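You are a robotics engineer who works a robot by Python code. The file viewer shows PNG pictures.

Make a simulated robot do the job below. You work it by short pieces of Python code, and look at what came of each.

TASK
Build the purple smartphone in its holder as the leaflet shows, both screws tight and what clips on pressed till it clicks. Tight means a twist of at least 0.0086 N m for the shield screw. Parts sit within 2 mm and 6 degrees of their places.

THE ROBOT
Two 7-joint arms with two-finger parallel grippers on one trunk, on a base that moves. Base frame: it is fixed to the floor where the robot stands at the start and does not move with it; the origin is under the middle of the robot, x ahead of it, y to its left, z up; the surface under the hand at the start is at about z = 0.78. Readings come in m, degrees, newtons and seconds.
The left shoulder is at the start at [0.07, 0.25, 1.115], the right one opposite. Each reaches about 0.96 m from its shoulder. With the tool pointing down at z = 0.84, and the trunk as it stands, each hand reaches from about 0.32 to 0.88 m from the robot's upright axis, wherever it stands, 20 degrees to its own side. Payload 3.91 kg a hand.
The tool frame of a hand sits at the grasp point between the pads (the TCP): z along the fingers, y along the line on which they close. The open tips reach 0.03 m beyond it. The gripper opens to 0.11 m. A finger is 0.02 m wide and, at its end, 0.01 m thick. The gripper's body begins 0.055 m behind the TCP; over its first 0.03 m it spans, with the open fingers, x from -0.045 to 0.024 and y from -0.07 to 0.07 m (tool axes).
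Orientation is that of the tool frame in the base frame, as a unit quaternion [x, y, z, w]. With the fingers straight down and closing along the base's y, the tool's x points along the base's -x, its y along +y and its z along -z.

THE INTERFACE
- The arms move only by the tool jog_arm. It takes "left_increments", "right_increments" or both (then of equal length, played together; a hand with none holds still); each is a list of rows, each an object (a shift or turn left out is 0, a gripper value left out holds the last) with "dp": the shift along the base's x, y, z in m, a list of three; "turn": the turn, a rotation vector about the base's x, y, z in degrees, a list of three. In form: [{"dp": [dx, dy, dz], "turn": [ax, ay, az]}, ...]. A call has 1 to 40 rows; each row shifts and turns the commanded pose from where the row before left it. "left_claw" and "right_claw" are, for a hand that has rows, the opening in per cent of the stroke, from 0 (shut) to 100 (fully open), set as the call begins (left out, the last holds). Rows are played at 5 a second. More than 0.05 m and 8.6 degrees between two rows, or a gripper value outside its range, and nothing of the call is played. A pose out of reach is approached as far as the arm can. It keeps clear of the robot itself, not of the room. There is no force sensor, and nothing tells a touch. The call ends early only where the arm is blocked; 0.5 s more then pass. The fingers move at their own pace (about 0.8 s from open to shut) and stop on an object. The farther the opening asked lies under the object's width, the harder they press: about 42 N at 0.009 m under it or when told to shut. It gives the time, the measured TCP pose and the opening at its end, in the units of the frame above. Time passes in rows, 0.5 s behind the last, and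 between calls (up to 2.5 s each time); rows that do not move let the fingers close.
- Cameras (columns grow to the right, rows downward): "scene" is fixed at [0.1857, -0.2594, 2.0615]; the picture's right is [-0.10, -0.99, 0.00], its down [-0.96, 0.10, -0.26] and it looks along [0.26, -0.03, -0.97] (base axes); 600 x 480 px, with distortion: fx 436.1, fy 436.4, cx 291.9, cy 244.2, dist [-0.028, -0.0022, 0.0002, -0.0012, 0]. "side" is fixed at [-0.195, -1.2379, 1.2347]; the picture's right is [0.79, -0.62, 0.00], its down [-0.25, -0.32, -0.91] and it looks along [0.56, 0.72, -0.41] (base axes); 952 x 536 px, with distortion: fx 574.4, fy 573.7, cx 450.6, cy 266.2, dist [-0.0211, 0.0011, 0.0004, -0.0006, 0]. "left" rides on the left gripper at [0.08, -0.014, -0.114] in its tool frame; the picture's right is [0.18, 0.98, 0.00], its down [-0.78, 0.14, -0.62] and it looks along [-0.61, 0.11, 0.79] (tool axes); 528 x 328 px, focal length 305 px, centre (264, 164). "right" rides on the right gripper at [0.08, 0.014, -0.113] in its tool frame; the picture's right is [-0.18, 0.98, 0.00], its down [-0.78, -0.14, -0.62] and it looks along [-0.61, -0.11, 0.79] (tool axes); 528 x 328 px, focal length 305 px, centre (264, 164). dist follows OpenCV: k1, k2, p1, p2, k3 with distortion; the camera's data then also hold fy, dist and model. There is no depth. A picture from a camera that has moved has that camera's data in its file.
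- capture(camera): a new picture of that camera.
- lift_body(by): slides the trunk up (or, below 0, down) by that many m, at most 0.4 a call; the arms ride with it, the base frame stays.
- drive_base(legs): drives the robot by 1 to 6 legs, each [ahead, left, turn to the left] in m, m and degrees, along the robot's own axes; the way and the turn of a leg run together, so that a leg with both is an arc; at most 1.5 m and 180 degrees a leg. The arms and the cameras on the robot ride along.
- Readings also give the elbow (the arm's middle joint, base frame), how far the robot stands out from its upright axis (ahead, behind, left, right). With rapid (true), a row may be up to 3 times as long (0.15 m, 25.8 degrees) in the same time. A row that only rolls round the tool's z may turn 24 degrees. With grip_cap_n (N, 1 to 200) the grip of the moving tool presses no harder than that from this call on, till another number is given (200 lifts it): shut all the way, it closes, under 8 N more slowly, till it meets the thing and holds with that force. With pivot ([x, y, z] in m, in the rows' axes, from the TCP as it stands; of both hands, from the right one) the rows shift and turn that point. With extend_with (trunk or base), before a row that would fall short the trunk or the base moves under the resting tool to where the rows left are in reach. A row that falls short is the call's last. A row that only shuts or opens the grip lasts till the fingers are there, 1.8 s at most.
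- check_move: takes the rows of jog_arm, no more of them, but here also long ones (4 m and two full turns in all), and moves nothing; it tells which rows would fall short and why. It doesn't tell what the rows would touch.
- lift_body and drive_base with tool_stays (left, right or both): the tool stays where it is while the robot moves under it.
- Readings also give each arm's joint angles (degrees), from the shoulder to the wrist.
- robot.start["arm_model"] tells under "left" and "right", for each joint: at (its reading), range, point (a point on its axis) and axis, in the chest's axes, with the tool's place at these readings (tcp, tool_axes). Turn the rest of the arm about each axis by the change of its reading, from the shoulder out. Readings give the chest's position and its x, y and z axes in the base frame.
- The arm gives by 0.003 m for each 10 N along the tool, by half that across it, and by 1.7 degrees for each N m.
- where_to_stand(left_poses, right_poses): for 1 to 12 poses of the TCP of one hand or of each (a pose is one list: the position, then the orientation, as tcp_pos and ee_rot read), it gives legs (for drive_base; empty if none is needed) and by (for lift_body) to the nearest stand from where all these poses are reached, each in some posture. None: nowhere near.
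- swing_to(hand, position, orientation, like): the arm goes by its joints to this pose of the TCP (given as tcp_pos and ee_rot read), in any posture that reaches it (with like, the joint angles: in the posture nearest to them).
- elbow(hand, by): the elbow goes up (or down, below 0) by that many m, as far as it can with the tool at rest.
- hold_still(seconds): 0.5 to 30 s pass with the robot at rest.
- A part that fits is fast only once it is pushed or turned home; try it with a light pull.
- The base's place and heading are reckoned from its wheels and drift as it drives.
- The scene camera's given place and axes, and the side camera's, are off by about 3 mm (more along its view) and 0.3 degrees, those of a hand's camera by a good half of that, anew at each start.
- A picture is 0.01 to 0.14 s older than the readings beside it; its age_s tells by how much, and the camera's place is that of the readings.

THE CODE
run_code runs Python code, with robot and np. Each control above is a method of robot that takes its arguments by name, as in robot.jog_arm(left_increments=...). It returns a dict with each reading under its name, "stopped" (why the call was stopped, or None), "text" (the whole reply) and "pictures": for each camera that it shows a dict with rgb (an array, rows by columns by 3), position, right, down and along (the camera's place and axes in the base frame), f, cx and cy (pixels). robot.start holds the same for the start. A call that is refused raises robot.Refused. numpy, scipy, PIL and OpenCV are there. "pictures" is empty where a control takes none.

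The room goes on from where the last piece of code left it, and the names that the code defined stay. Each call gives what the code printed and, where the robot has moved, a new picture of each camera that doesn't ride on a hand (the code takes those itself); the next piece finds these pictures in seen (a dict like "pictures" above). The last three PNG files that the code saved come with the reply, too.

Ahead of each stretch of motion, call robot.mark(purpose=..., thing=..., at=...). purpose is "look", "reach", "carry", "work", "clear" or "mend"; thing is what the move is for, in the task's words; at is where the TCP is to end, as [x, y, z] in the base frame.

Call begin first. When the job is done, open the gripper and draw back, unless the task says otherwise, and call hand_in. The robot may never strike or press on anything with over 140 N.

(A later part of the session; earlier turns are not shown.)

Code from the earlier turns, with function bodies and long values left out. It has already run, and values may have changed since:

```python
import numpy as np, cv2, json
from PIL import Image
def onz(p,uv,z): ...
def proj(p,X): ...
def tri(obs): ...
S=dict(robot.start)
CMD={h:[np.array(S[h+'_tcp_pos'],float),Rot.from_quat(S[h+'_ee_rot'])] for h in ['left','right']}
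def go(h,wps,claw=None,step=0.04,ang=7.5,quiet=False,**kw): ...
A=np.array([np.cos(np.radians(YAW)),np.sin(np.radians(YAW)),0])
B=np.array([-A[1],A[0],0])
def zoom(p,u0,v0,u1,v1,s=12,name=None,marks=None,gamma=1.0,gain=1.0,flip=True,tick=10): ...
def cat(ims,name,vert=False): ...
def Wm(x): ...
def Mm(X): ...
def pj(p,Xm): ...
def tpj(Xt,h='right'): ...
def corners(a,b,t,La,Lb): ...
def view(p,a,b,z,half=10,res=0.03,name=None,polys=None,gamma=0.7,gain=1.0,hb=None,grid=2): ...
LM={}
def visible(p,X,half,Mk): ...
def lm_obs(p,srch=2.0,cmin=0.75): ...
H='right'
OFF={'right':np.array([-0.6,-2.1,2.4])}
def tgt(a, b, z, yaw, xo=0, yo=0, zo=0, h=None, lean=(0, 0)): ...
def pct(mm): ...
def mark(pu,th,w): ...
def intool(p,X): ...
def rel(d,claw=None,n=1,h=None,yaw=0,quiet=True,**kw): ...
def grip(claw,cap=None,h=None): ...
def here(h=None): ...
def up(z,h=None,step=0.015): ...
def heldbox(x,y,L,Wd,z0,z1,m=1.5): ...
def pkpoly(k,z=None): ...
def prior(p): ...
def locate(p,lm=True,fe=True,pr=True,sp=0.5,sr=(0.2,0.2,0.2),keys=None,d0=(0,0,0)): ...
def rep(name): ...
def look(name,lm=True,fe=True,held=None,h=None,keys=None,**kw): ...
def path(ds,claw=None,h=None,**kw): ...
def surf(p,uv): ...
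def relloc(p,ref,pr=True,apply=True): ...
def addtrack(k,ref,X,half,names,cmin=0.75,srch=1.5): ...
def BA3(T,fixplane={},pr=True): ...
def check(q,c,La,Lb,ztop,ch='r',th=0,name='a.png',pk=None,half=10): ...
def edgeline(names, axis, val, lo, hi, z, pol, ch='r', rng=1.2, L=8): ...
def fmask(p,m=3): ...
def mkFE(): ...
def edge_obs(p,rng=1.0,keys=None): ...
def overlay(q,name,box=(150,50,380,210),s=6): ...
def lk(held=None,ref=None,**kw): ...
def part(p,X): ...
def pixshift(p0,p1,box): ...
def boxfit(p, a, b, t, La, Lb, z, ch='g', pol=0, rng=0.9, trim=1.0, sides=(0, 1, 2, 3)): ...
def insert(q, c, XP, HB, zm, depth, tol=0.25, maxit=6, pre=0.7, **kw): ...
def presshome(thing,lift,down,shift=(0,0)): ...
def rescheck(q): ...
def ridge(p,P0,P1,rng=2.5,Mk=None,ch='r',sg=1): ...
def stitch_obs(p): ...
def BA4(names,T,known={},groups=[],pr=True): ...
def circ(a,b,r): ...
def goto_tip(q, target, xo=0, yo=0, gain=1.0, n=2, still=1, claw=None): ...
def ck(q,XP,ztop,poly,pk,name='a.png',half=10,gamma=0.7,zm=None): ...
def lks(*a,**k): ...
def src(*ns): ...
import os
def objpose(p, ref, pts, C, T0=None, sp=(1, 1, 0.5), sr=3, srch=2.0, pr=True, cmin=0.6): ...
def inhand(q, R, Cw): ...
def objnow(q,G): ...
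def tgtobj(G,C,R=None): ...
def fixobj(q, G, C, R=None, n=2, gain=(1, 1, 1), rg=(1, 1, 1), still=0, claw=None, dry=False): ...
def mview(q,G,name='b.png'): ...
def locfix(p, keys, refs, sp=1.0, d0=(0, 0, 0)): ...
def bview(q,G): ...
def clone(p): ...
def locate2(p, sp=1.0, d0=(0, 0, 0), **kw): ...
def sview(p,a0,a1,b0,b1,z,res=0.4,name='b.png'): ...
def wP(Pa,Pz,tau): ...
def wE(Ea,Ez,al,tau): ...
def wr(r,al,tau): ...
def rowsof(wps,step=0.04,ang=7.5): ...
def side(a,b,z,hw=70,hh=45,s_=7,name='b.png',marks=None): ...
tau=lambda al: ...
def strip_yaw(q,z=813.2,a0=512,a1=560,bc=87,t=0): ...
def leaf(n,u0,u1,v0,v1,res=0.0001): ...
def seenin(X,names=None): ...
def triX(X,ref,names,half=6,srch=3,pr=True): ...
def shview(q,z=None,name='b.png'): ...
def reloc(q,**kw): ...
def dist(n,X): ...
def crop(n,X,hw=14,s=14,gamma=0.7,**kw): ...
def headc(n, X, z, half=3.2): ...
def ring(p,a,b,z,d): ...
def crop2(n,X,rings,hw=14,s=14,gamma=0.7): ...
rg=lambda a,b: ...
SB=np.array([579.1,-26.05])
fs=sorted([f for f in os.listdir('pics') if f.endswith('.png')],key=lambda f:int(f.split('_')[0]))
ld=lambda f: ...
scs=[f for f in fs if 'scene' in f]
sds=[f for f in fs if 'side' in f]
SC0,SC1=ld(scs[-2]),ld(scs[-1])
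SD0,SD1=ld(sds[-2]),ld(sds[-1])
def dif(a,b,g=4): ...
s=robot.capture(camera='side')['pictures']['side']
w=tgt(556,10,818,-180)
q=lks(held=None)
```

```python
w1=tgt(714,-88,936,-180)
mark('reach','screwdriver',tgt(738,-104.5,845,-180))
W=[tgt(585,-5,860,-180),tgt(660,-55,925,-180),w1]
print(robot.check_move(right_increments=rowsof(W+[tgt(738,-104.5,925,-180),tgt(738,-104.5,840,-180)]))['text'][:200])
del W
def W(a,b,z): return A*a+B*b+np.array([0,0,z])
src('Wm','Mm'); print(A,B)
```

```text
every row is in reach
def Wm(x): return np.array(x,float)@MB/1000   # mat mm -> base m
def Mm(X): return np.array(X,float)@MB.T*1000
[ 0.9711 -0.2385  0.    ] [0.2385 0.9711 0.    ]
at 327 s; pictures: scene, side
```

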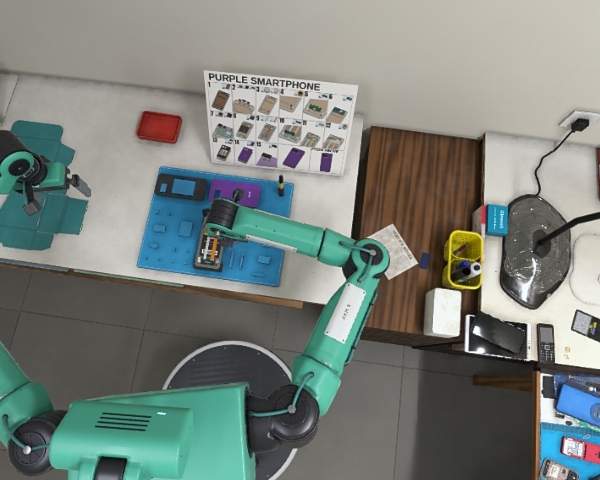

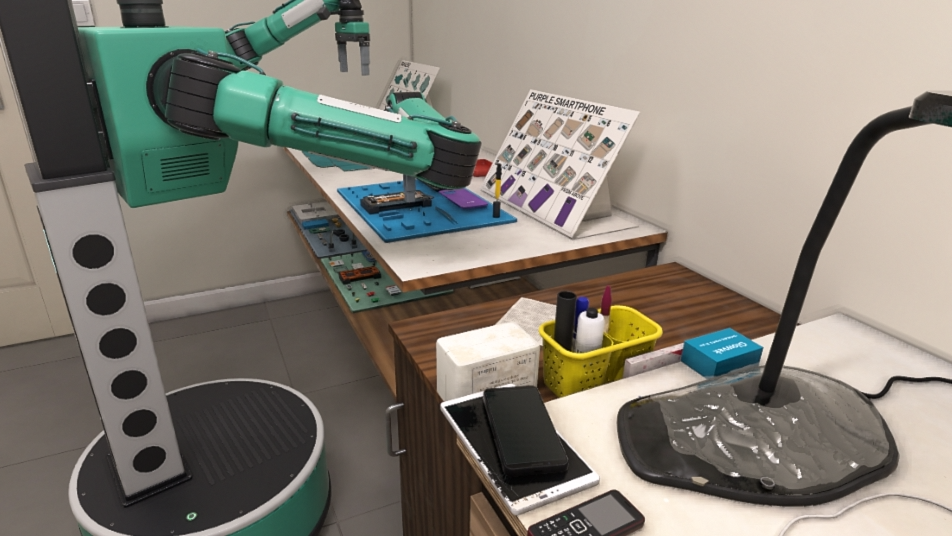

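```python
OFF[H]=np.array([0.5,0.5,1.0])
go(H,[tgt(590,0,865,-180),tgt(665,-35,925,-180),tgt(722,-58,936,-180)],claw=pct(36),grip_cap_n=30)
q=lks(held=None,sp=1.0); qd1=q; print([k for k,*_ in q['lo']])
zoom(q,0,0,528,328,2,'a.png',tick=50)
```

```text
right t 328.5 pos [ 0.6868 -0.229   0.966 ] err mm [ 0.1 -0.1  1. ] rot err [0.27 0.31 0.02] gap 0.0352 stopped None
  p173 tip [722.66 -58.16 936.01] yaw,lean [179.8    0.07   0.05] slack [ 0.66 -0.16  0.01] lm 1 edges 13 res 0.37
['lark']
at 329 s; pictures: scene, side, a.png
```

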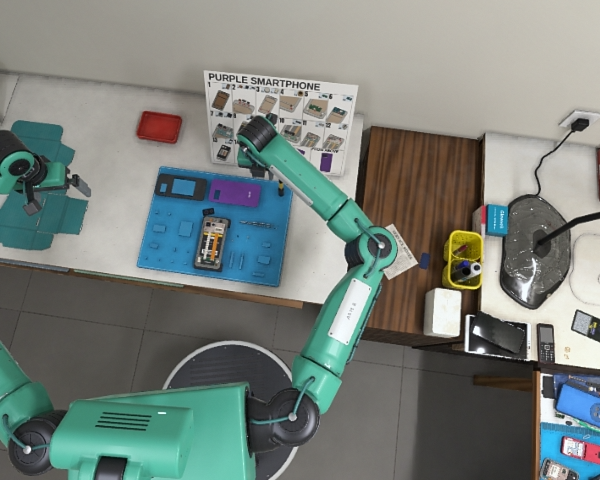

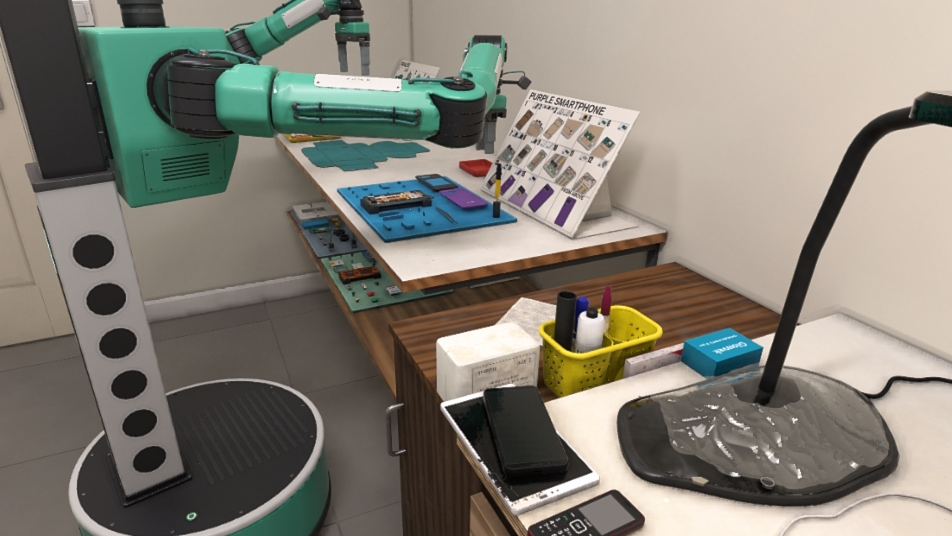

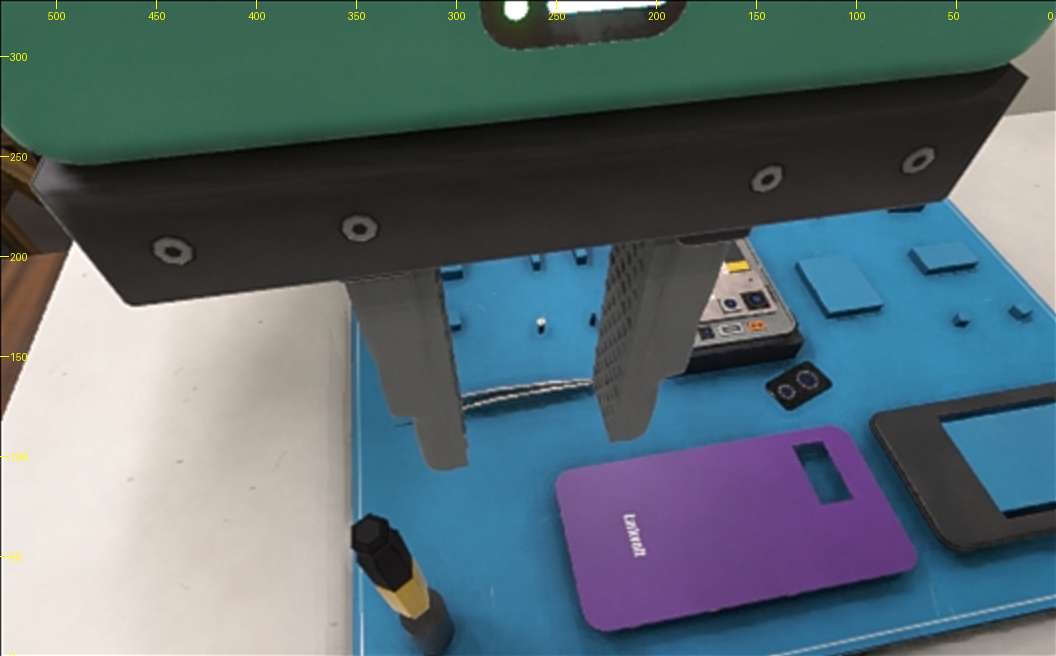

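```python
zoom(q,295,0,365,80,12,'a.png',gamma=0.5)
view(q,738,-104.5,915,half=14,hb=14,res=0.035,grid=2,name='b.png',gamma=0.45)
s=robot.capture(camera='side')['pictures']['side']; sc_=robot.capture(camera='scene')['pictures']['scene']
print(Mm(q['position']))
for nm,uvs,uvq in (('top',(498.3,163.3),(342.3,63.0)),):
    X,res_=tri([(s,np.array(uvs)-[1.4,0.9]),(q,np.array(uvq))]); print(nm,Mm(X).round(1),res_)
```

```text
[ 801.7125  -74.3508 1079.5491]
top [ 736.9 -104.5  917.3] [0.42, 0.42]
at 329 s; pictures: a.png, b.png
```

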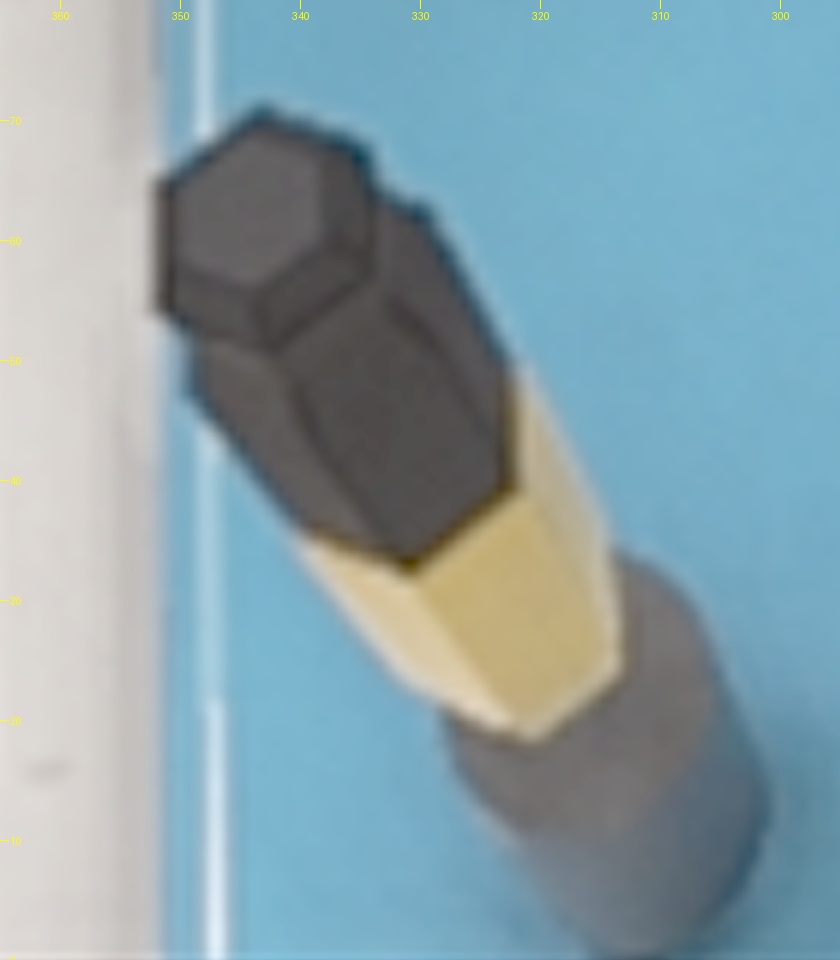

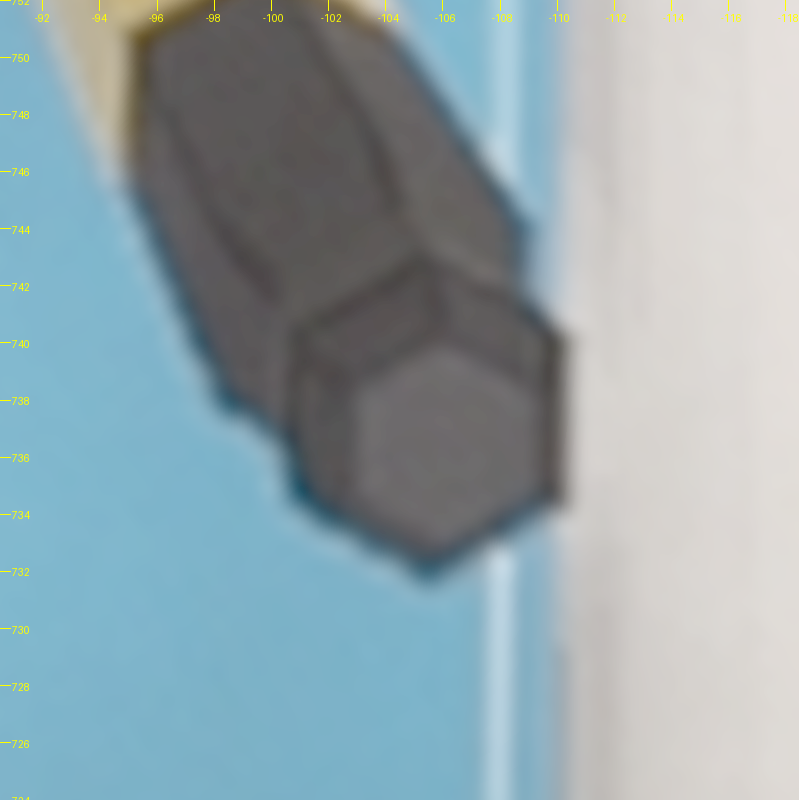

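```python
OFF[H]=q['d'].copy()
go(H,[tgt(733,-97,934,-180),tgt(737,-105.5,926,-180)+(0.012,)],claw=pct(30))
q=lks(held=None,sp=1.0); qd2=q; print([k for k,*_ in q['lo']])
zoom(q,200,0,330,130,7,'a.png',gamma=0.5)
view(q,738,-104.5,915,half=14,hb=14,res=0.035,grid=2,name='b.png',gamma=0.45); print(Mm(q['position']))
```

```text
right t 330.3 pos [ 0.69   -0.2786  0.9569] err mm [ 0.7 -0.3  1.9] rot err [0.04 0.34 0.02] gap 0.0295 stopped None
  p174 tip [ 736.24 -106.    926.54] yaw,lean [179.73   0.05  -0.05] slack [-0.76 -0.5   0.54] lm 1 edges 15 res 0.21
['sA']
[ 815.3163 -122.0534 1070.0724]
at 331 s; pictures: scene, side, a.png, b.png
```

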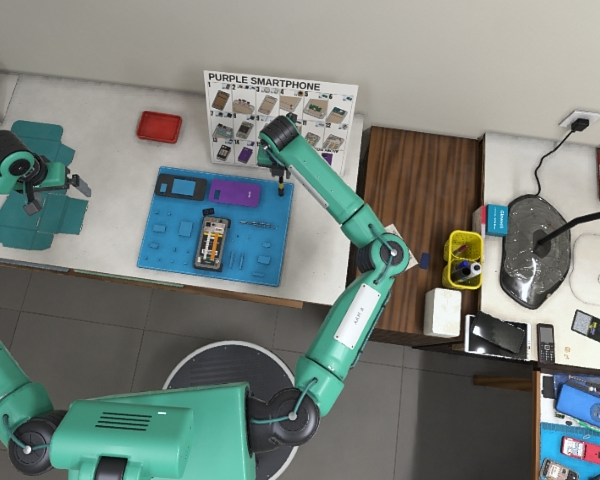

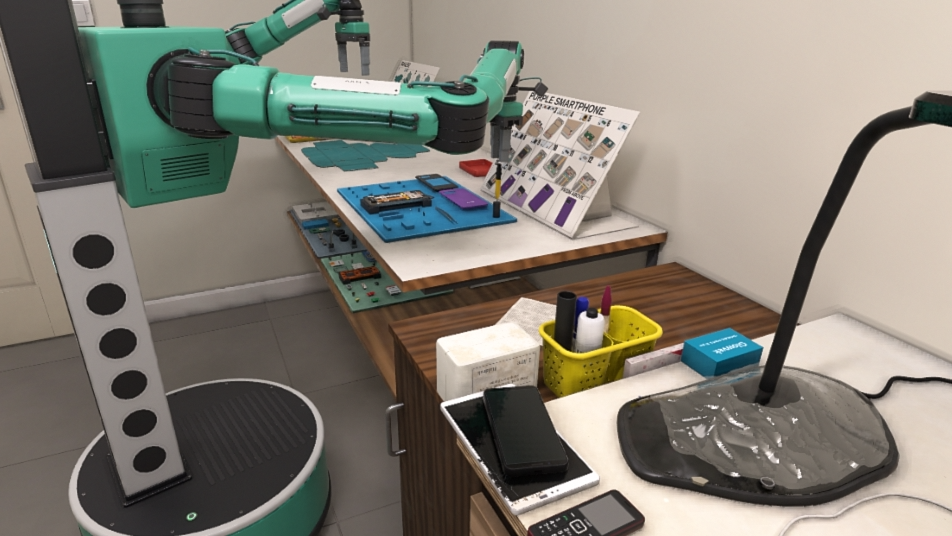

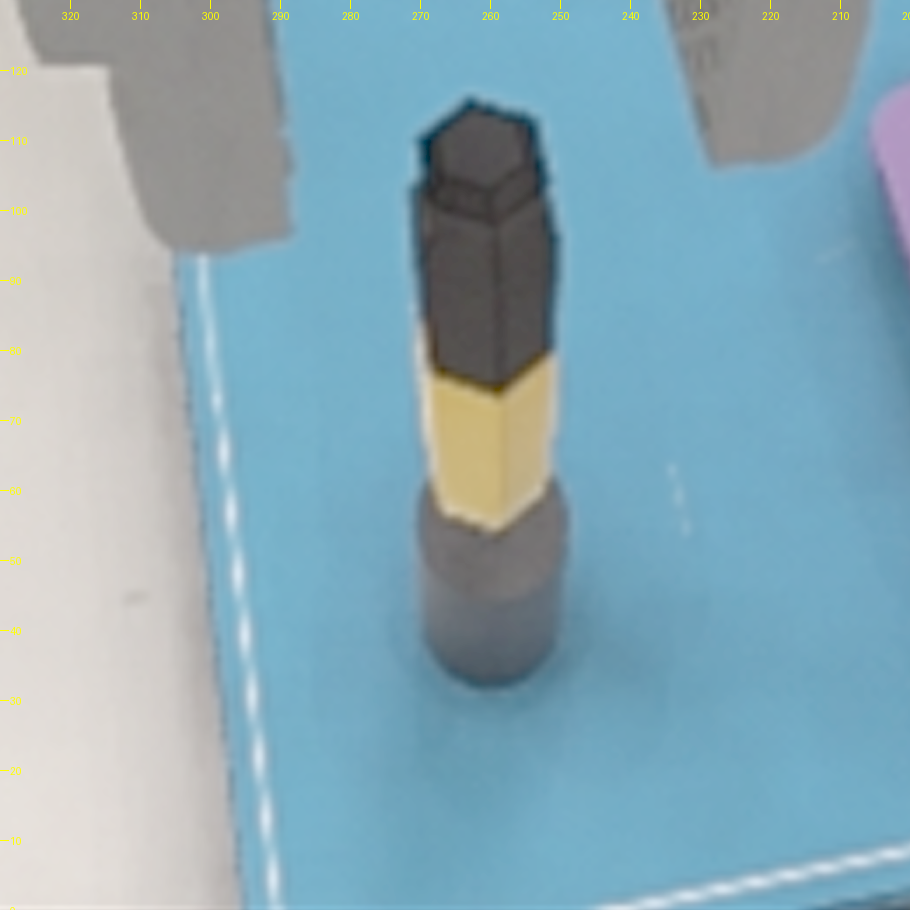

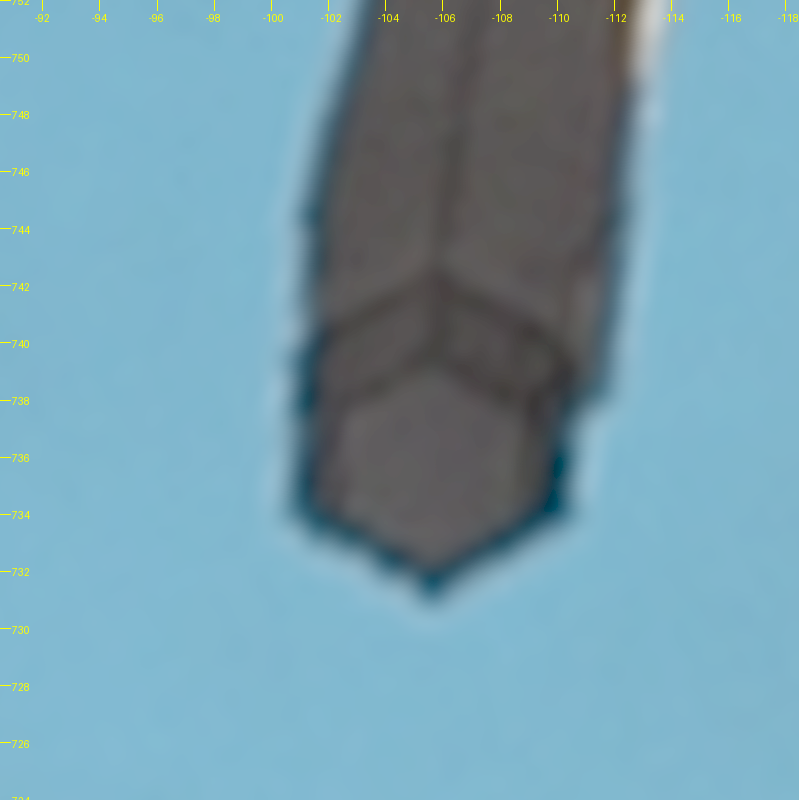

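```python
def z2uv(x,y,u1,v1,s): return np.array([u1-x/s,v1-y/s])
pairs={'top':(pj(qd1,np.array([736.3,-106.1,915])),pj(qd2,np.array([735.75,-105.65,915]))),
'capfront':(z2uv(272,352,365,80,12),z2uv(492,220,330,130,7)),
'by front':(z2uv(412,574,365,80,12),z2uv(500,396,330,130,7)),
'by right':(z2uv(517,493,365,80,12),z2uv(553,355,330,130,7)),
'ybot front':(z2uv(535,744,365,80,12),z2uv(495,532,330,130,7)),
'ybot right':(z2uv(622,668,365,80,12),z2uv(548,500,330,130,7)),
'stand top':(z2uv(578,692,365,80,12),z2uv(493,530,330,130,7))}
for k,(u1_,u2_) in pairs.items():
    X,res_=tri([(qd1,u1_),(qd2,u2_)]); print(k,Mm(X).round(2),res_)
print('stand base',Mm(onz(qd2,z2uv(491,622,330,130,7),0.7889)).round(2), Mm(onz(qd2,z2uv(491,687,330,130,7),0.7889)).round(2),Mm(onz(qd2,z2uv(423,622,330,130,7),0.7889)).round(2),Mm(onz(qd2,z2uv(559,622,330,130,7),0.7889)).round(2))
```

```text
top [ 736.88 -105.8   916.88] [0.16, 0.16]
capfront [ 742.15 -105.66  914.2 ] [0.54, 0.54]
by front [ 743.37 -104.97  881.23] [0.19, 0.19]
by right [740.33 -99.42 881.02] [0.14, 0.14]
ybot front [ 742.23 -104.62  839.78] [0.35, 0.35]
ybot right [739.91 -98.71 841.5 ] [0.24, 0.24]
stand top [ 735.81 -103.65  822.23] [0.21, 0.21]
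stand base [ 736.65 -103.58  788.9 ] [ 744.32 -105.09  788.9 ] [ 735.06 -112.06  788.9 ] [738.24 -95.11 788.9 ]
at 331 s; pictures: none, as the robot has not moved
```

```python
OFF[H]=q['d'].copy()
go(H,[tgt(736.7,-105.3,900,-180)+(0.02,),tgt(736.5,-104.8,846,-180)+(0.02,)],claw=pct(22))
q=lks(held=heldbox(0,0,14,14,-45,90),sp=1.0); qd3=q; print([k for k,*_ in q['lo']])
zoom(q,200,40,330,215,5,'a.png',gamma=0.5,marks=[tpj([[0,0,z] for z in (-40,0,30,54)],H),ring(q,736.2,-103.6,822.5,15.5)])
print(S['right_finger_gap'])
```

```text
right t 332.3 pos [ 0.6897 -0.2771  0.874 ] err mm [-0.2  0.1 -0.4] rot err [-0.01 -0.11 -0.09] gap 0.0224 stopped None
  p175 tip [ 735.65 -104.89  846.18] yaw,lean [-179.99   -0.     -0.02] slack [-0.85 -0.09  0.18] lm 3 edges 0 res 0.09
['lens1', 'lens2', 'lark']
0.0224
at 333 s; pictures: scene, side, a.png
```

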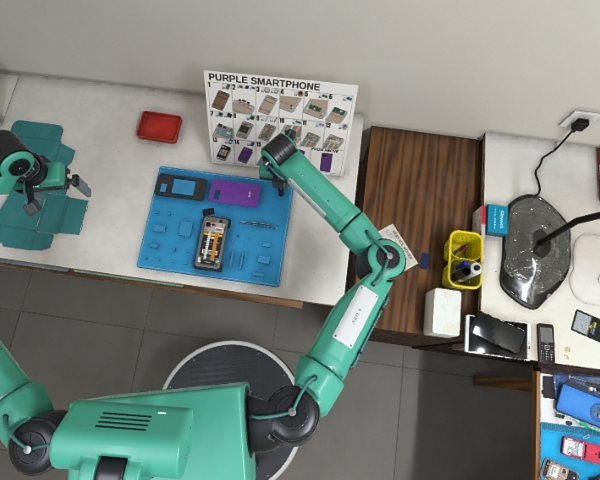

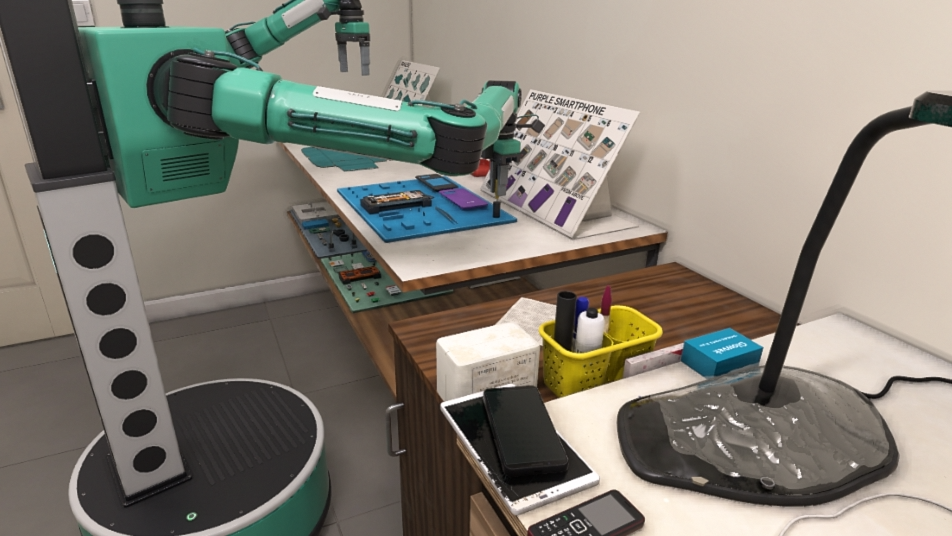

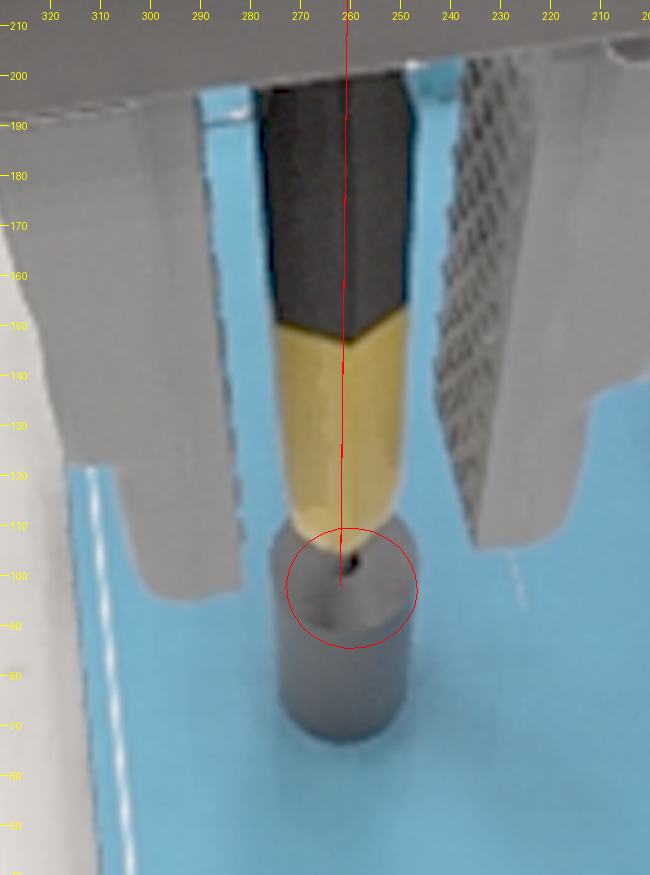

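```python
for k,u3 in (('by front',z2uv(349,344,330,215,5)),('by right',z2uv(407,308,330,215,5))):
    X,res_=tri([(qd1,pairs[k][0]),(qd2,pairs[k][1]),(qd3,u3)]); print(k,Mm(X).round(2),res_,intool(qd3,Mm(X)).round(2))
ims=[]
for p in (qd1,qd2,qd3):
    ims.append(view(p,736,-104,788.9,half=14,hb=14,res=0.07,grid=2,gamma=0.5))
ims2=[]
for p in (qd1,qd2,qd3):
    ims2.append(view(p,736,-104,825,half=14,hb=14,res=0.07,grid=2,gamma=0.5))
cat([cat(ims,'a.png'),cat(ims2,'a.png')],'a.png',vert=True)
```

```text
by front [ 743.8  -105.24  883.44] [0.76, 0.21, 0.9] [ 8.15  0.37 -7.26]
by right [740.78 -99.7  883.16] [0.67, 0.24, 0.81] [ 5.13 -5.18 -6.99]
at 333 s; pictures: a.png
```

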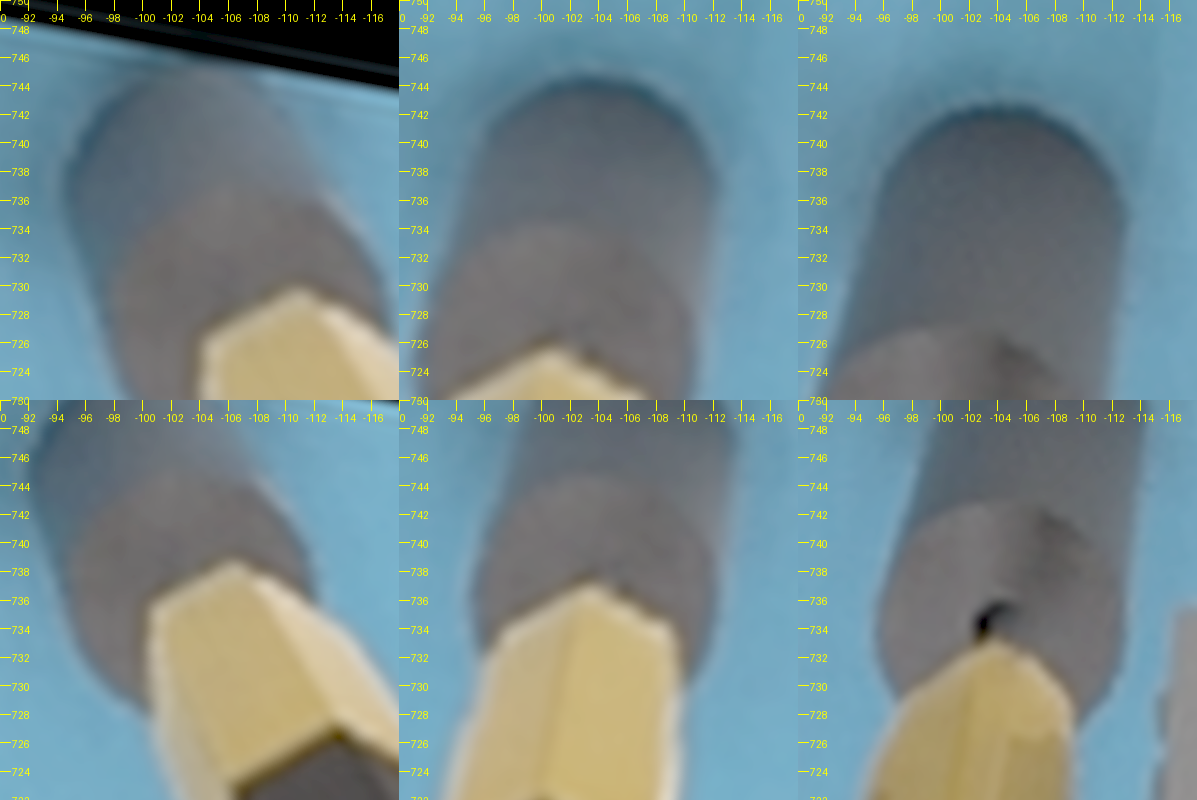

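```python
print(Mm(onz(qd3,z2uv(349,344,330,215,5),0.8812)).round(2))
path([(-0.7,0.1,-0.5),(-0.6,0.1,-0.5),(0,0,0)])
qd4=lk(held=heldbox(0,0,14,14,-45,90),sp=1.0,d0=q['d']-OFF[H])
grip(0,14)
q=lk(held=heldbox(0,0,14,14,-45,90),sp=1.0,d0=q['d']-OFF[H]); qd5=q
cat([zoom(p,230,55,295,215,5,gamma=0.5,marks=[tpj([[0,0,z] for z in (-40,0,30,54)],H)]) for p in (qd3,qd4,qd5)],'a.png')
cat([view(p,736,-104,824.5,half=14,hb=14,res=0.07,grid=2,gamma=0.5) for p in (qd3,qd4,qd5)],'b.png')
```

```text
[ 741.56 -105.56  881.2 ]
  p176 tip [ 734.48 -104.03  845.22] yaw,lean [179.98   0.03  -0.01] slack [-0.72  0.57  0.22] lm 3 edges 0 res 0.09
 gap 0.0135 t 334.5
  p177 tip [ 734.86 -104.2   845.29] yaw,lean [179.99  -0.     0.05] slack [-0.34  0.4   0.29] lm 3 edges 0 res 0.08
at 335 s; pictures: scene, side, a.png, b.png
```

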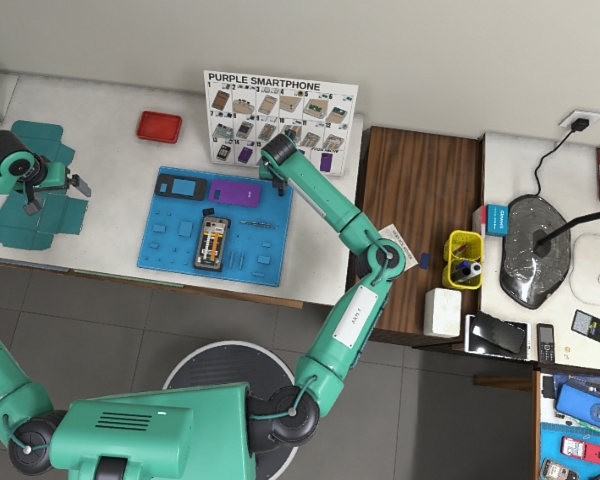

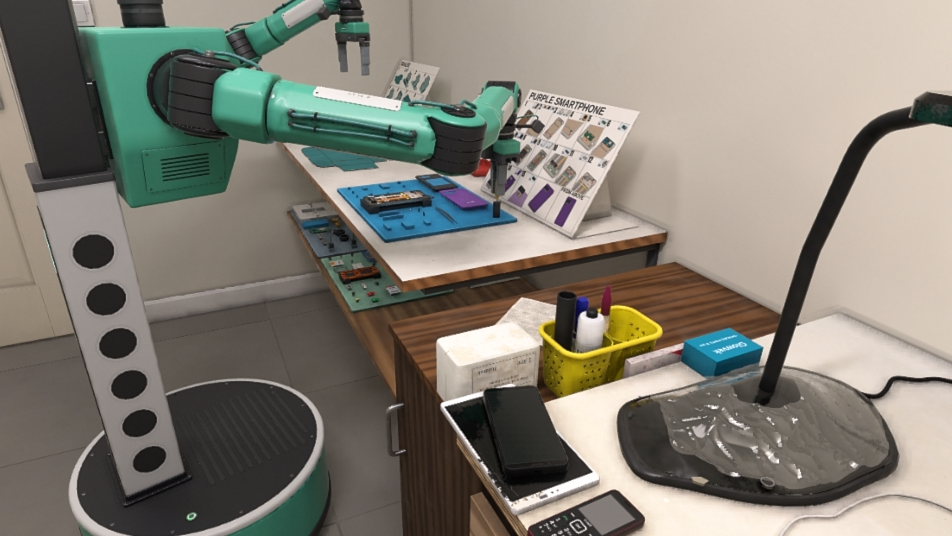

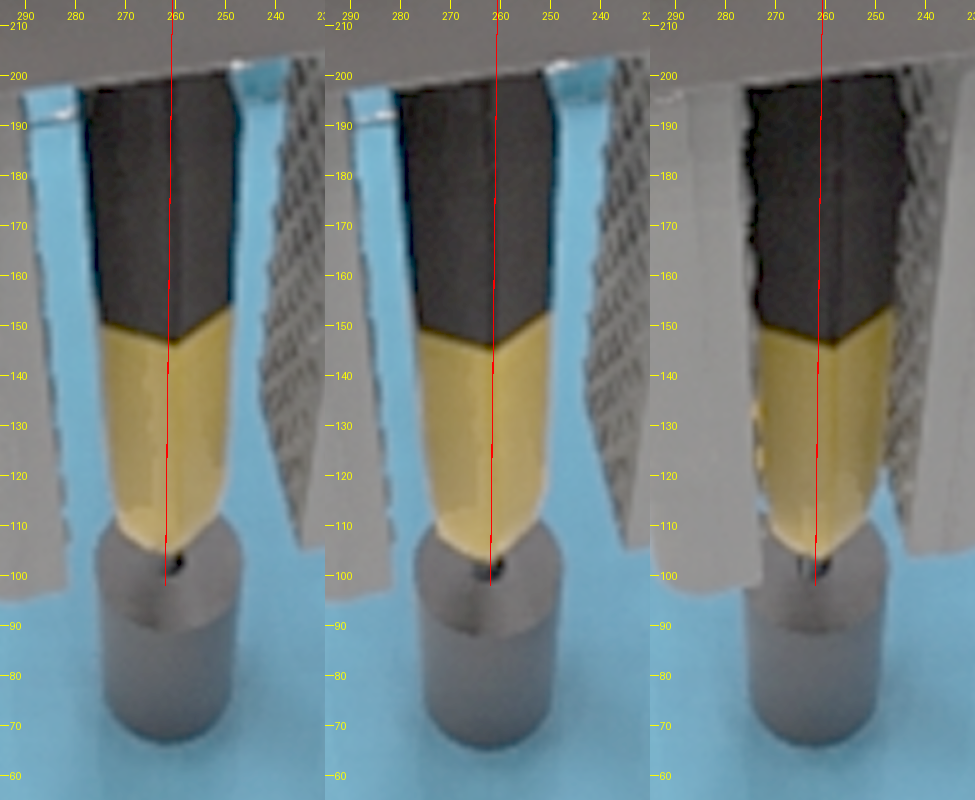

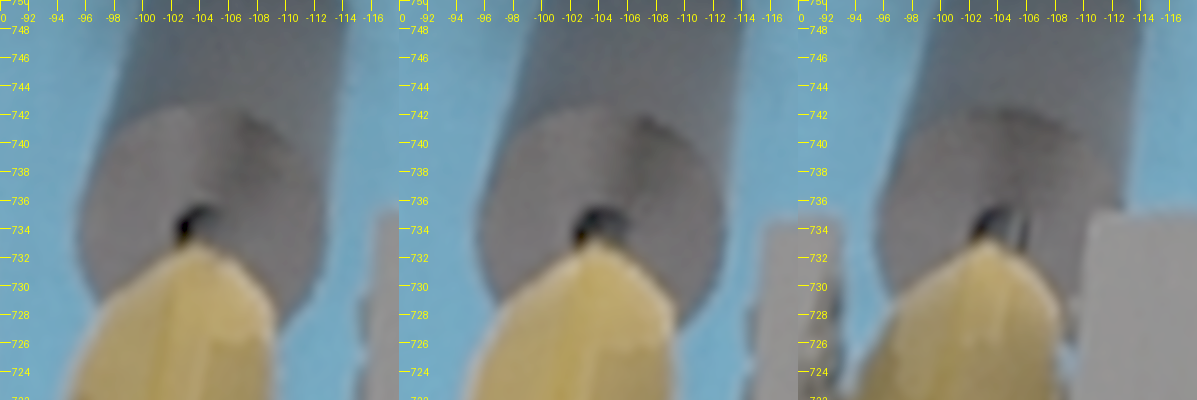

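```python
CMD_DRV=(CMD[H][0].copy(),CMD[H][1]); OFF_DRV=OFF[H].copy()
mark('carry','screwdriver',tgt(579.1,-26.05,860,-180))
path([(0,0,3),(0,0,6),(0,0,9),(0,0,11),(0,0,11),(0,0,5)])
HD=heldbox(0,0,8,8,30,95)
q=lks(held=HD,sp=1.0,d0=q['d']-OFF[H]); qd6=q; print(S['right_finger_gap'])
zoom(q,235,40,290,125,11,'a.png',gamma=0.6,marks=[tpj([[0,0,z] for z in (30,84)],H)])
side(736,-104.5,850,hw=25,hh=35,s_=13,name='b.png')
```

```text
p178 tip [ 735.1  -104.42  891.06] yaw,lean [-179.87   -0.08   -0.09] slack [-0.1   0.18  1.06] lm 7 edges 2 res 1.17
0.0135
at 337 s; pictures: scene, side, a.png, b.png
```

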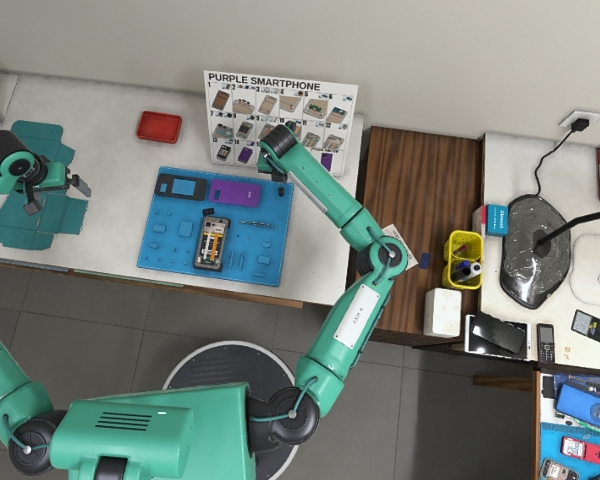

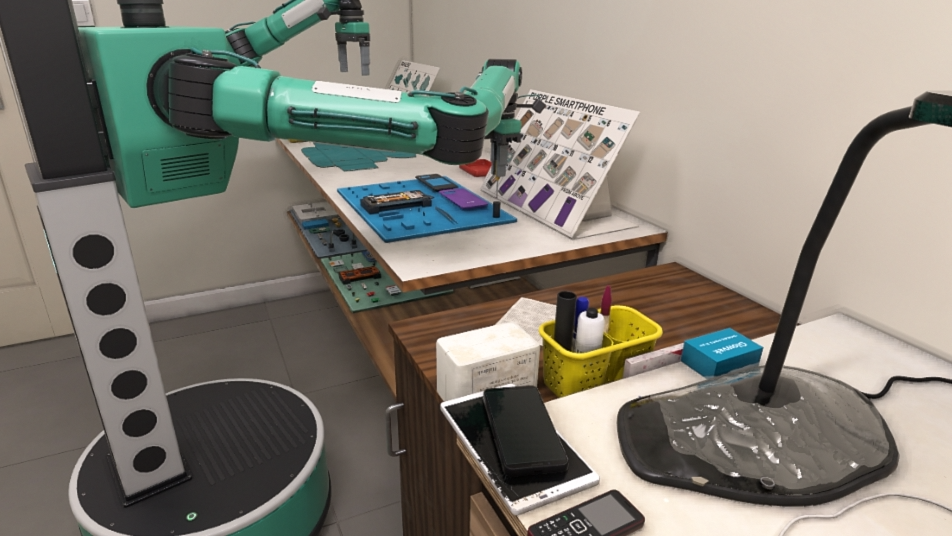

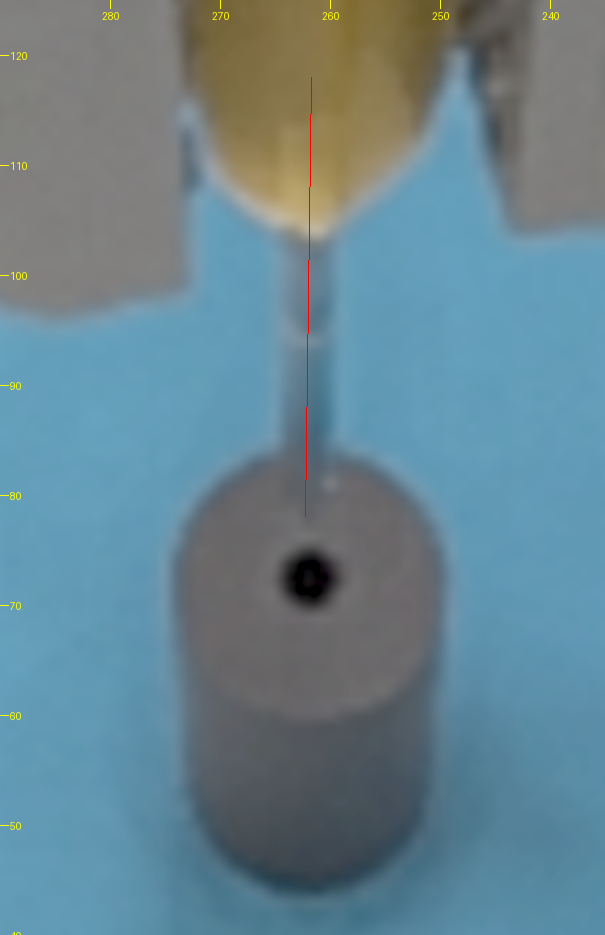

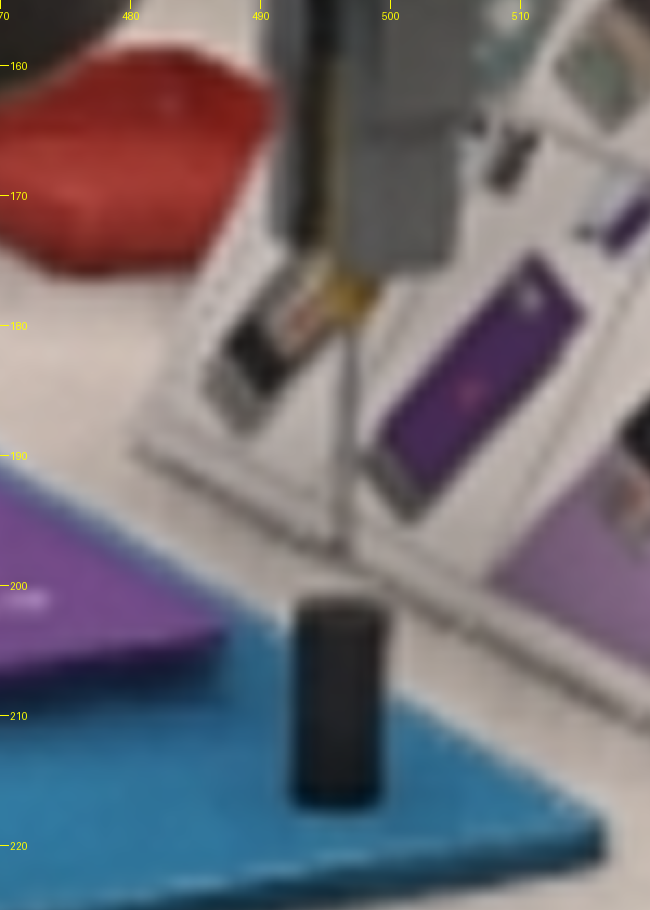

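```python
LD=53.5
OFF[H]=np.array([0.0,0.3,1.3])
w=tgt(579.1,-26.05,807,-180,0,0,LD)
mark('reach','shield screw',tgt(579.1,-26.05,799,-180,0,0,LD))
go(H,[tgt(700,-88,838,-180,0,0,LD),tgt(600,-34,820,-180,0,0,LD),w+(0.012,)])
q=lks(held=HD,sp=1.0); qd7=q; print([k for k,*_ in q['lo']])
zoom(q,235,55,290,115,16,'b.png',gamma=0.6,marks=[tpj([[0,0,83.5]],H)])
zoom(q,0,0,528,240,2,'a.png',tick=50)
print(part(q,[0,0,30+LD]))
```

```text
right t 338.5 pos [ 0.5562 -0.1628  0.8906] err mm [0.1 0.9 1.4] rot err [ 0.    0.   -0.09] gap 0.0134 stopped None
  p179 tip [578.35 -26.18 860.9 ] yaw,lean [179.96  -0.05   0.24] slack [-0.75 -0.13  0.4 ] lm 19 edges 50 res 0.38
['scr2', 'kb1', 'kb2', 'kli', 'kb3b_9', 'kb4_9', 'kb1_9', 'kb2_9', 'kli_9', 'blk_18', 'lensB', 'lensS', 'sens', 'earp', 'fcam', 'shb1', 'shb2', 'shb3', 'shb4']
[578.3014 -25.959  807.3967]
at 339 s; pictures: scene, side, b.png, a.png
```

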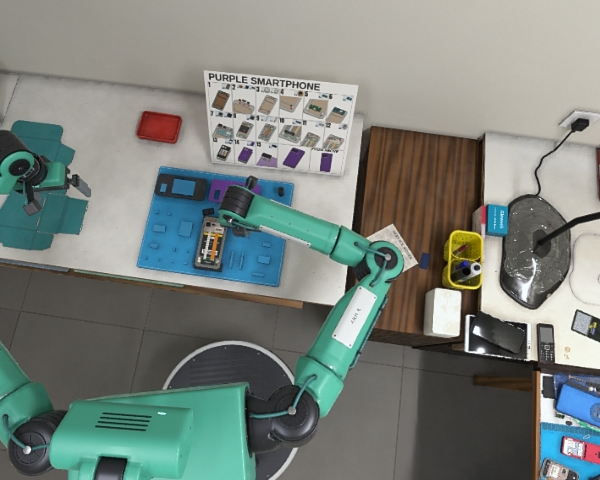

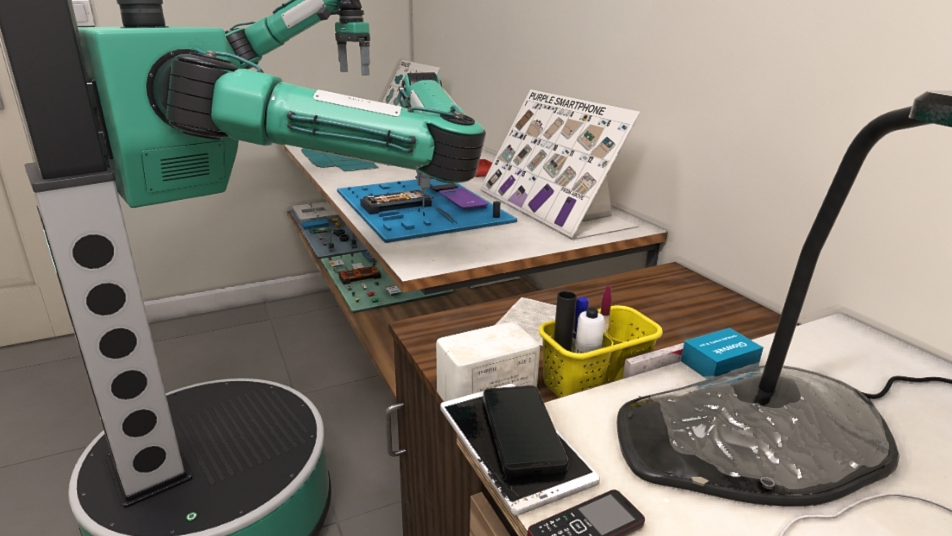

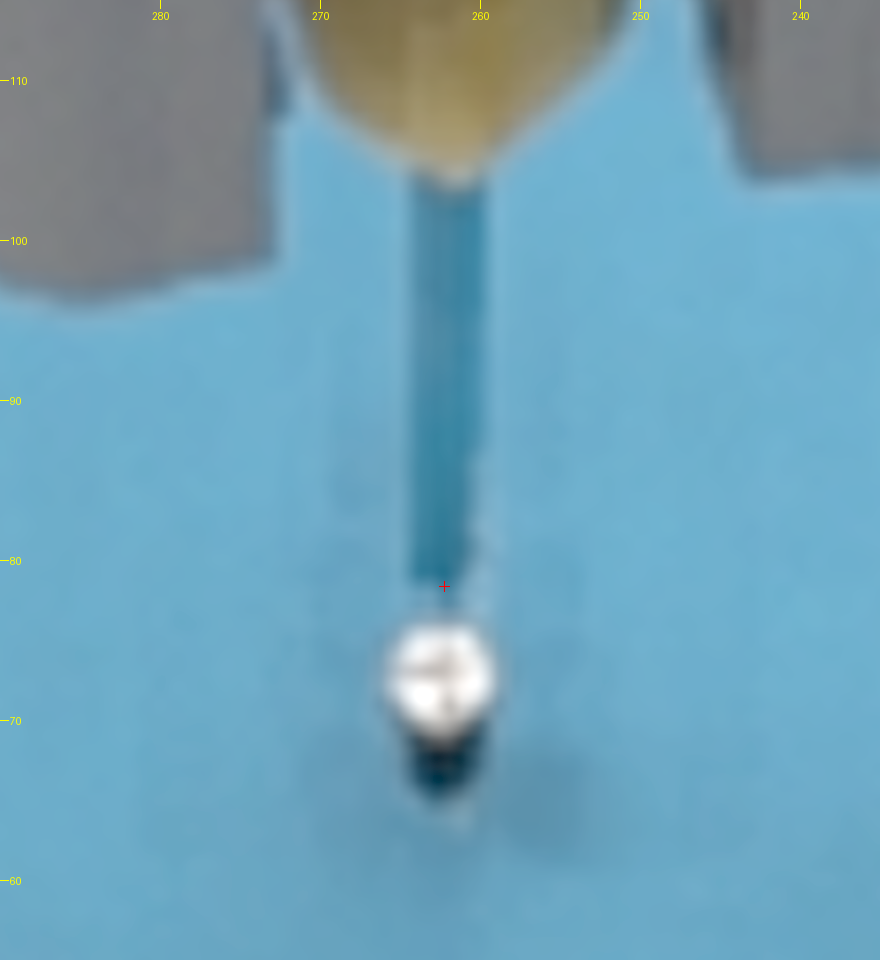

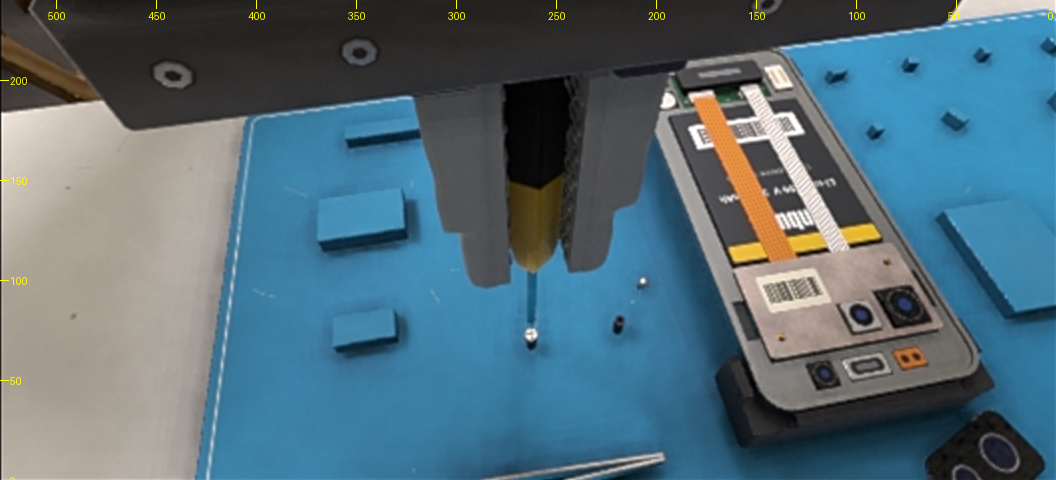

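```python
XD=np.array([0,0.1,83.3])
c=Mm(onz(q,np.array([262.3,73.1]),0.7994)); print(c.round(2),headc(q,np.r_[SB,0],798.85))
def goto_pt(q,X,target,n=2,still=1,gain=1.0):
    d=np.array(target,float)-part(q,X); d[:2]*=gain; print('  move',d.round(2)); path([tuple(d/n)]*n+[(0,0,0)]*still); return d
LM.pop('scrB',None)
goto_pt(q,XD,[578.9,-26.0,801.8],n=3)
q=lks(held=HD,sp=1.0,d0=q['d']-OFF[H]); qd8=q
print(part(q,XD),headc(q,np.r_[SB,0],798.85))
zoom(q,247,62,277,92,28,'b.png',gamma=0.6,marks=[tpj([XD],H),ring(q,578.9,-26.0,799.4,4.1)])
```

```text
[578.75 -26.02 799.4 ] (array([578.9145, -26.0722]), np.float64(4.83560174529099))
  move [ 0.6   0.06 -5.8 ]
  p180 tip [578.88 -25.94 854.68] yaw,lean [179.94  -0.01   0.25] slack [-0.82  0.05 -0.02] lm 20 edges 48 res 0.33
[578.8676 -25.8151 801.3816] (array([579.1089, -26.0008]), np.float64(4.309315347008425))
at 340 s; pictures: scene, side, b.png
```

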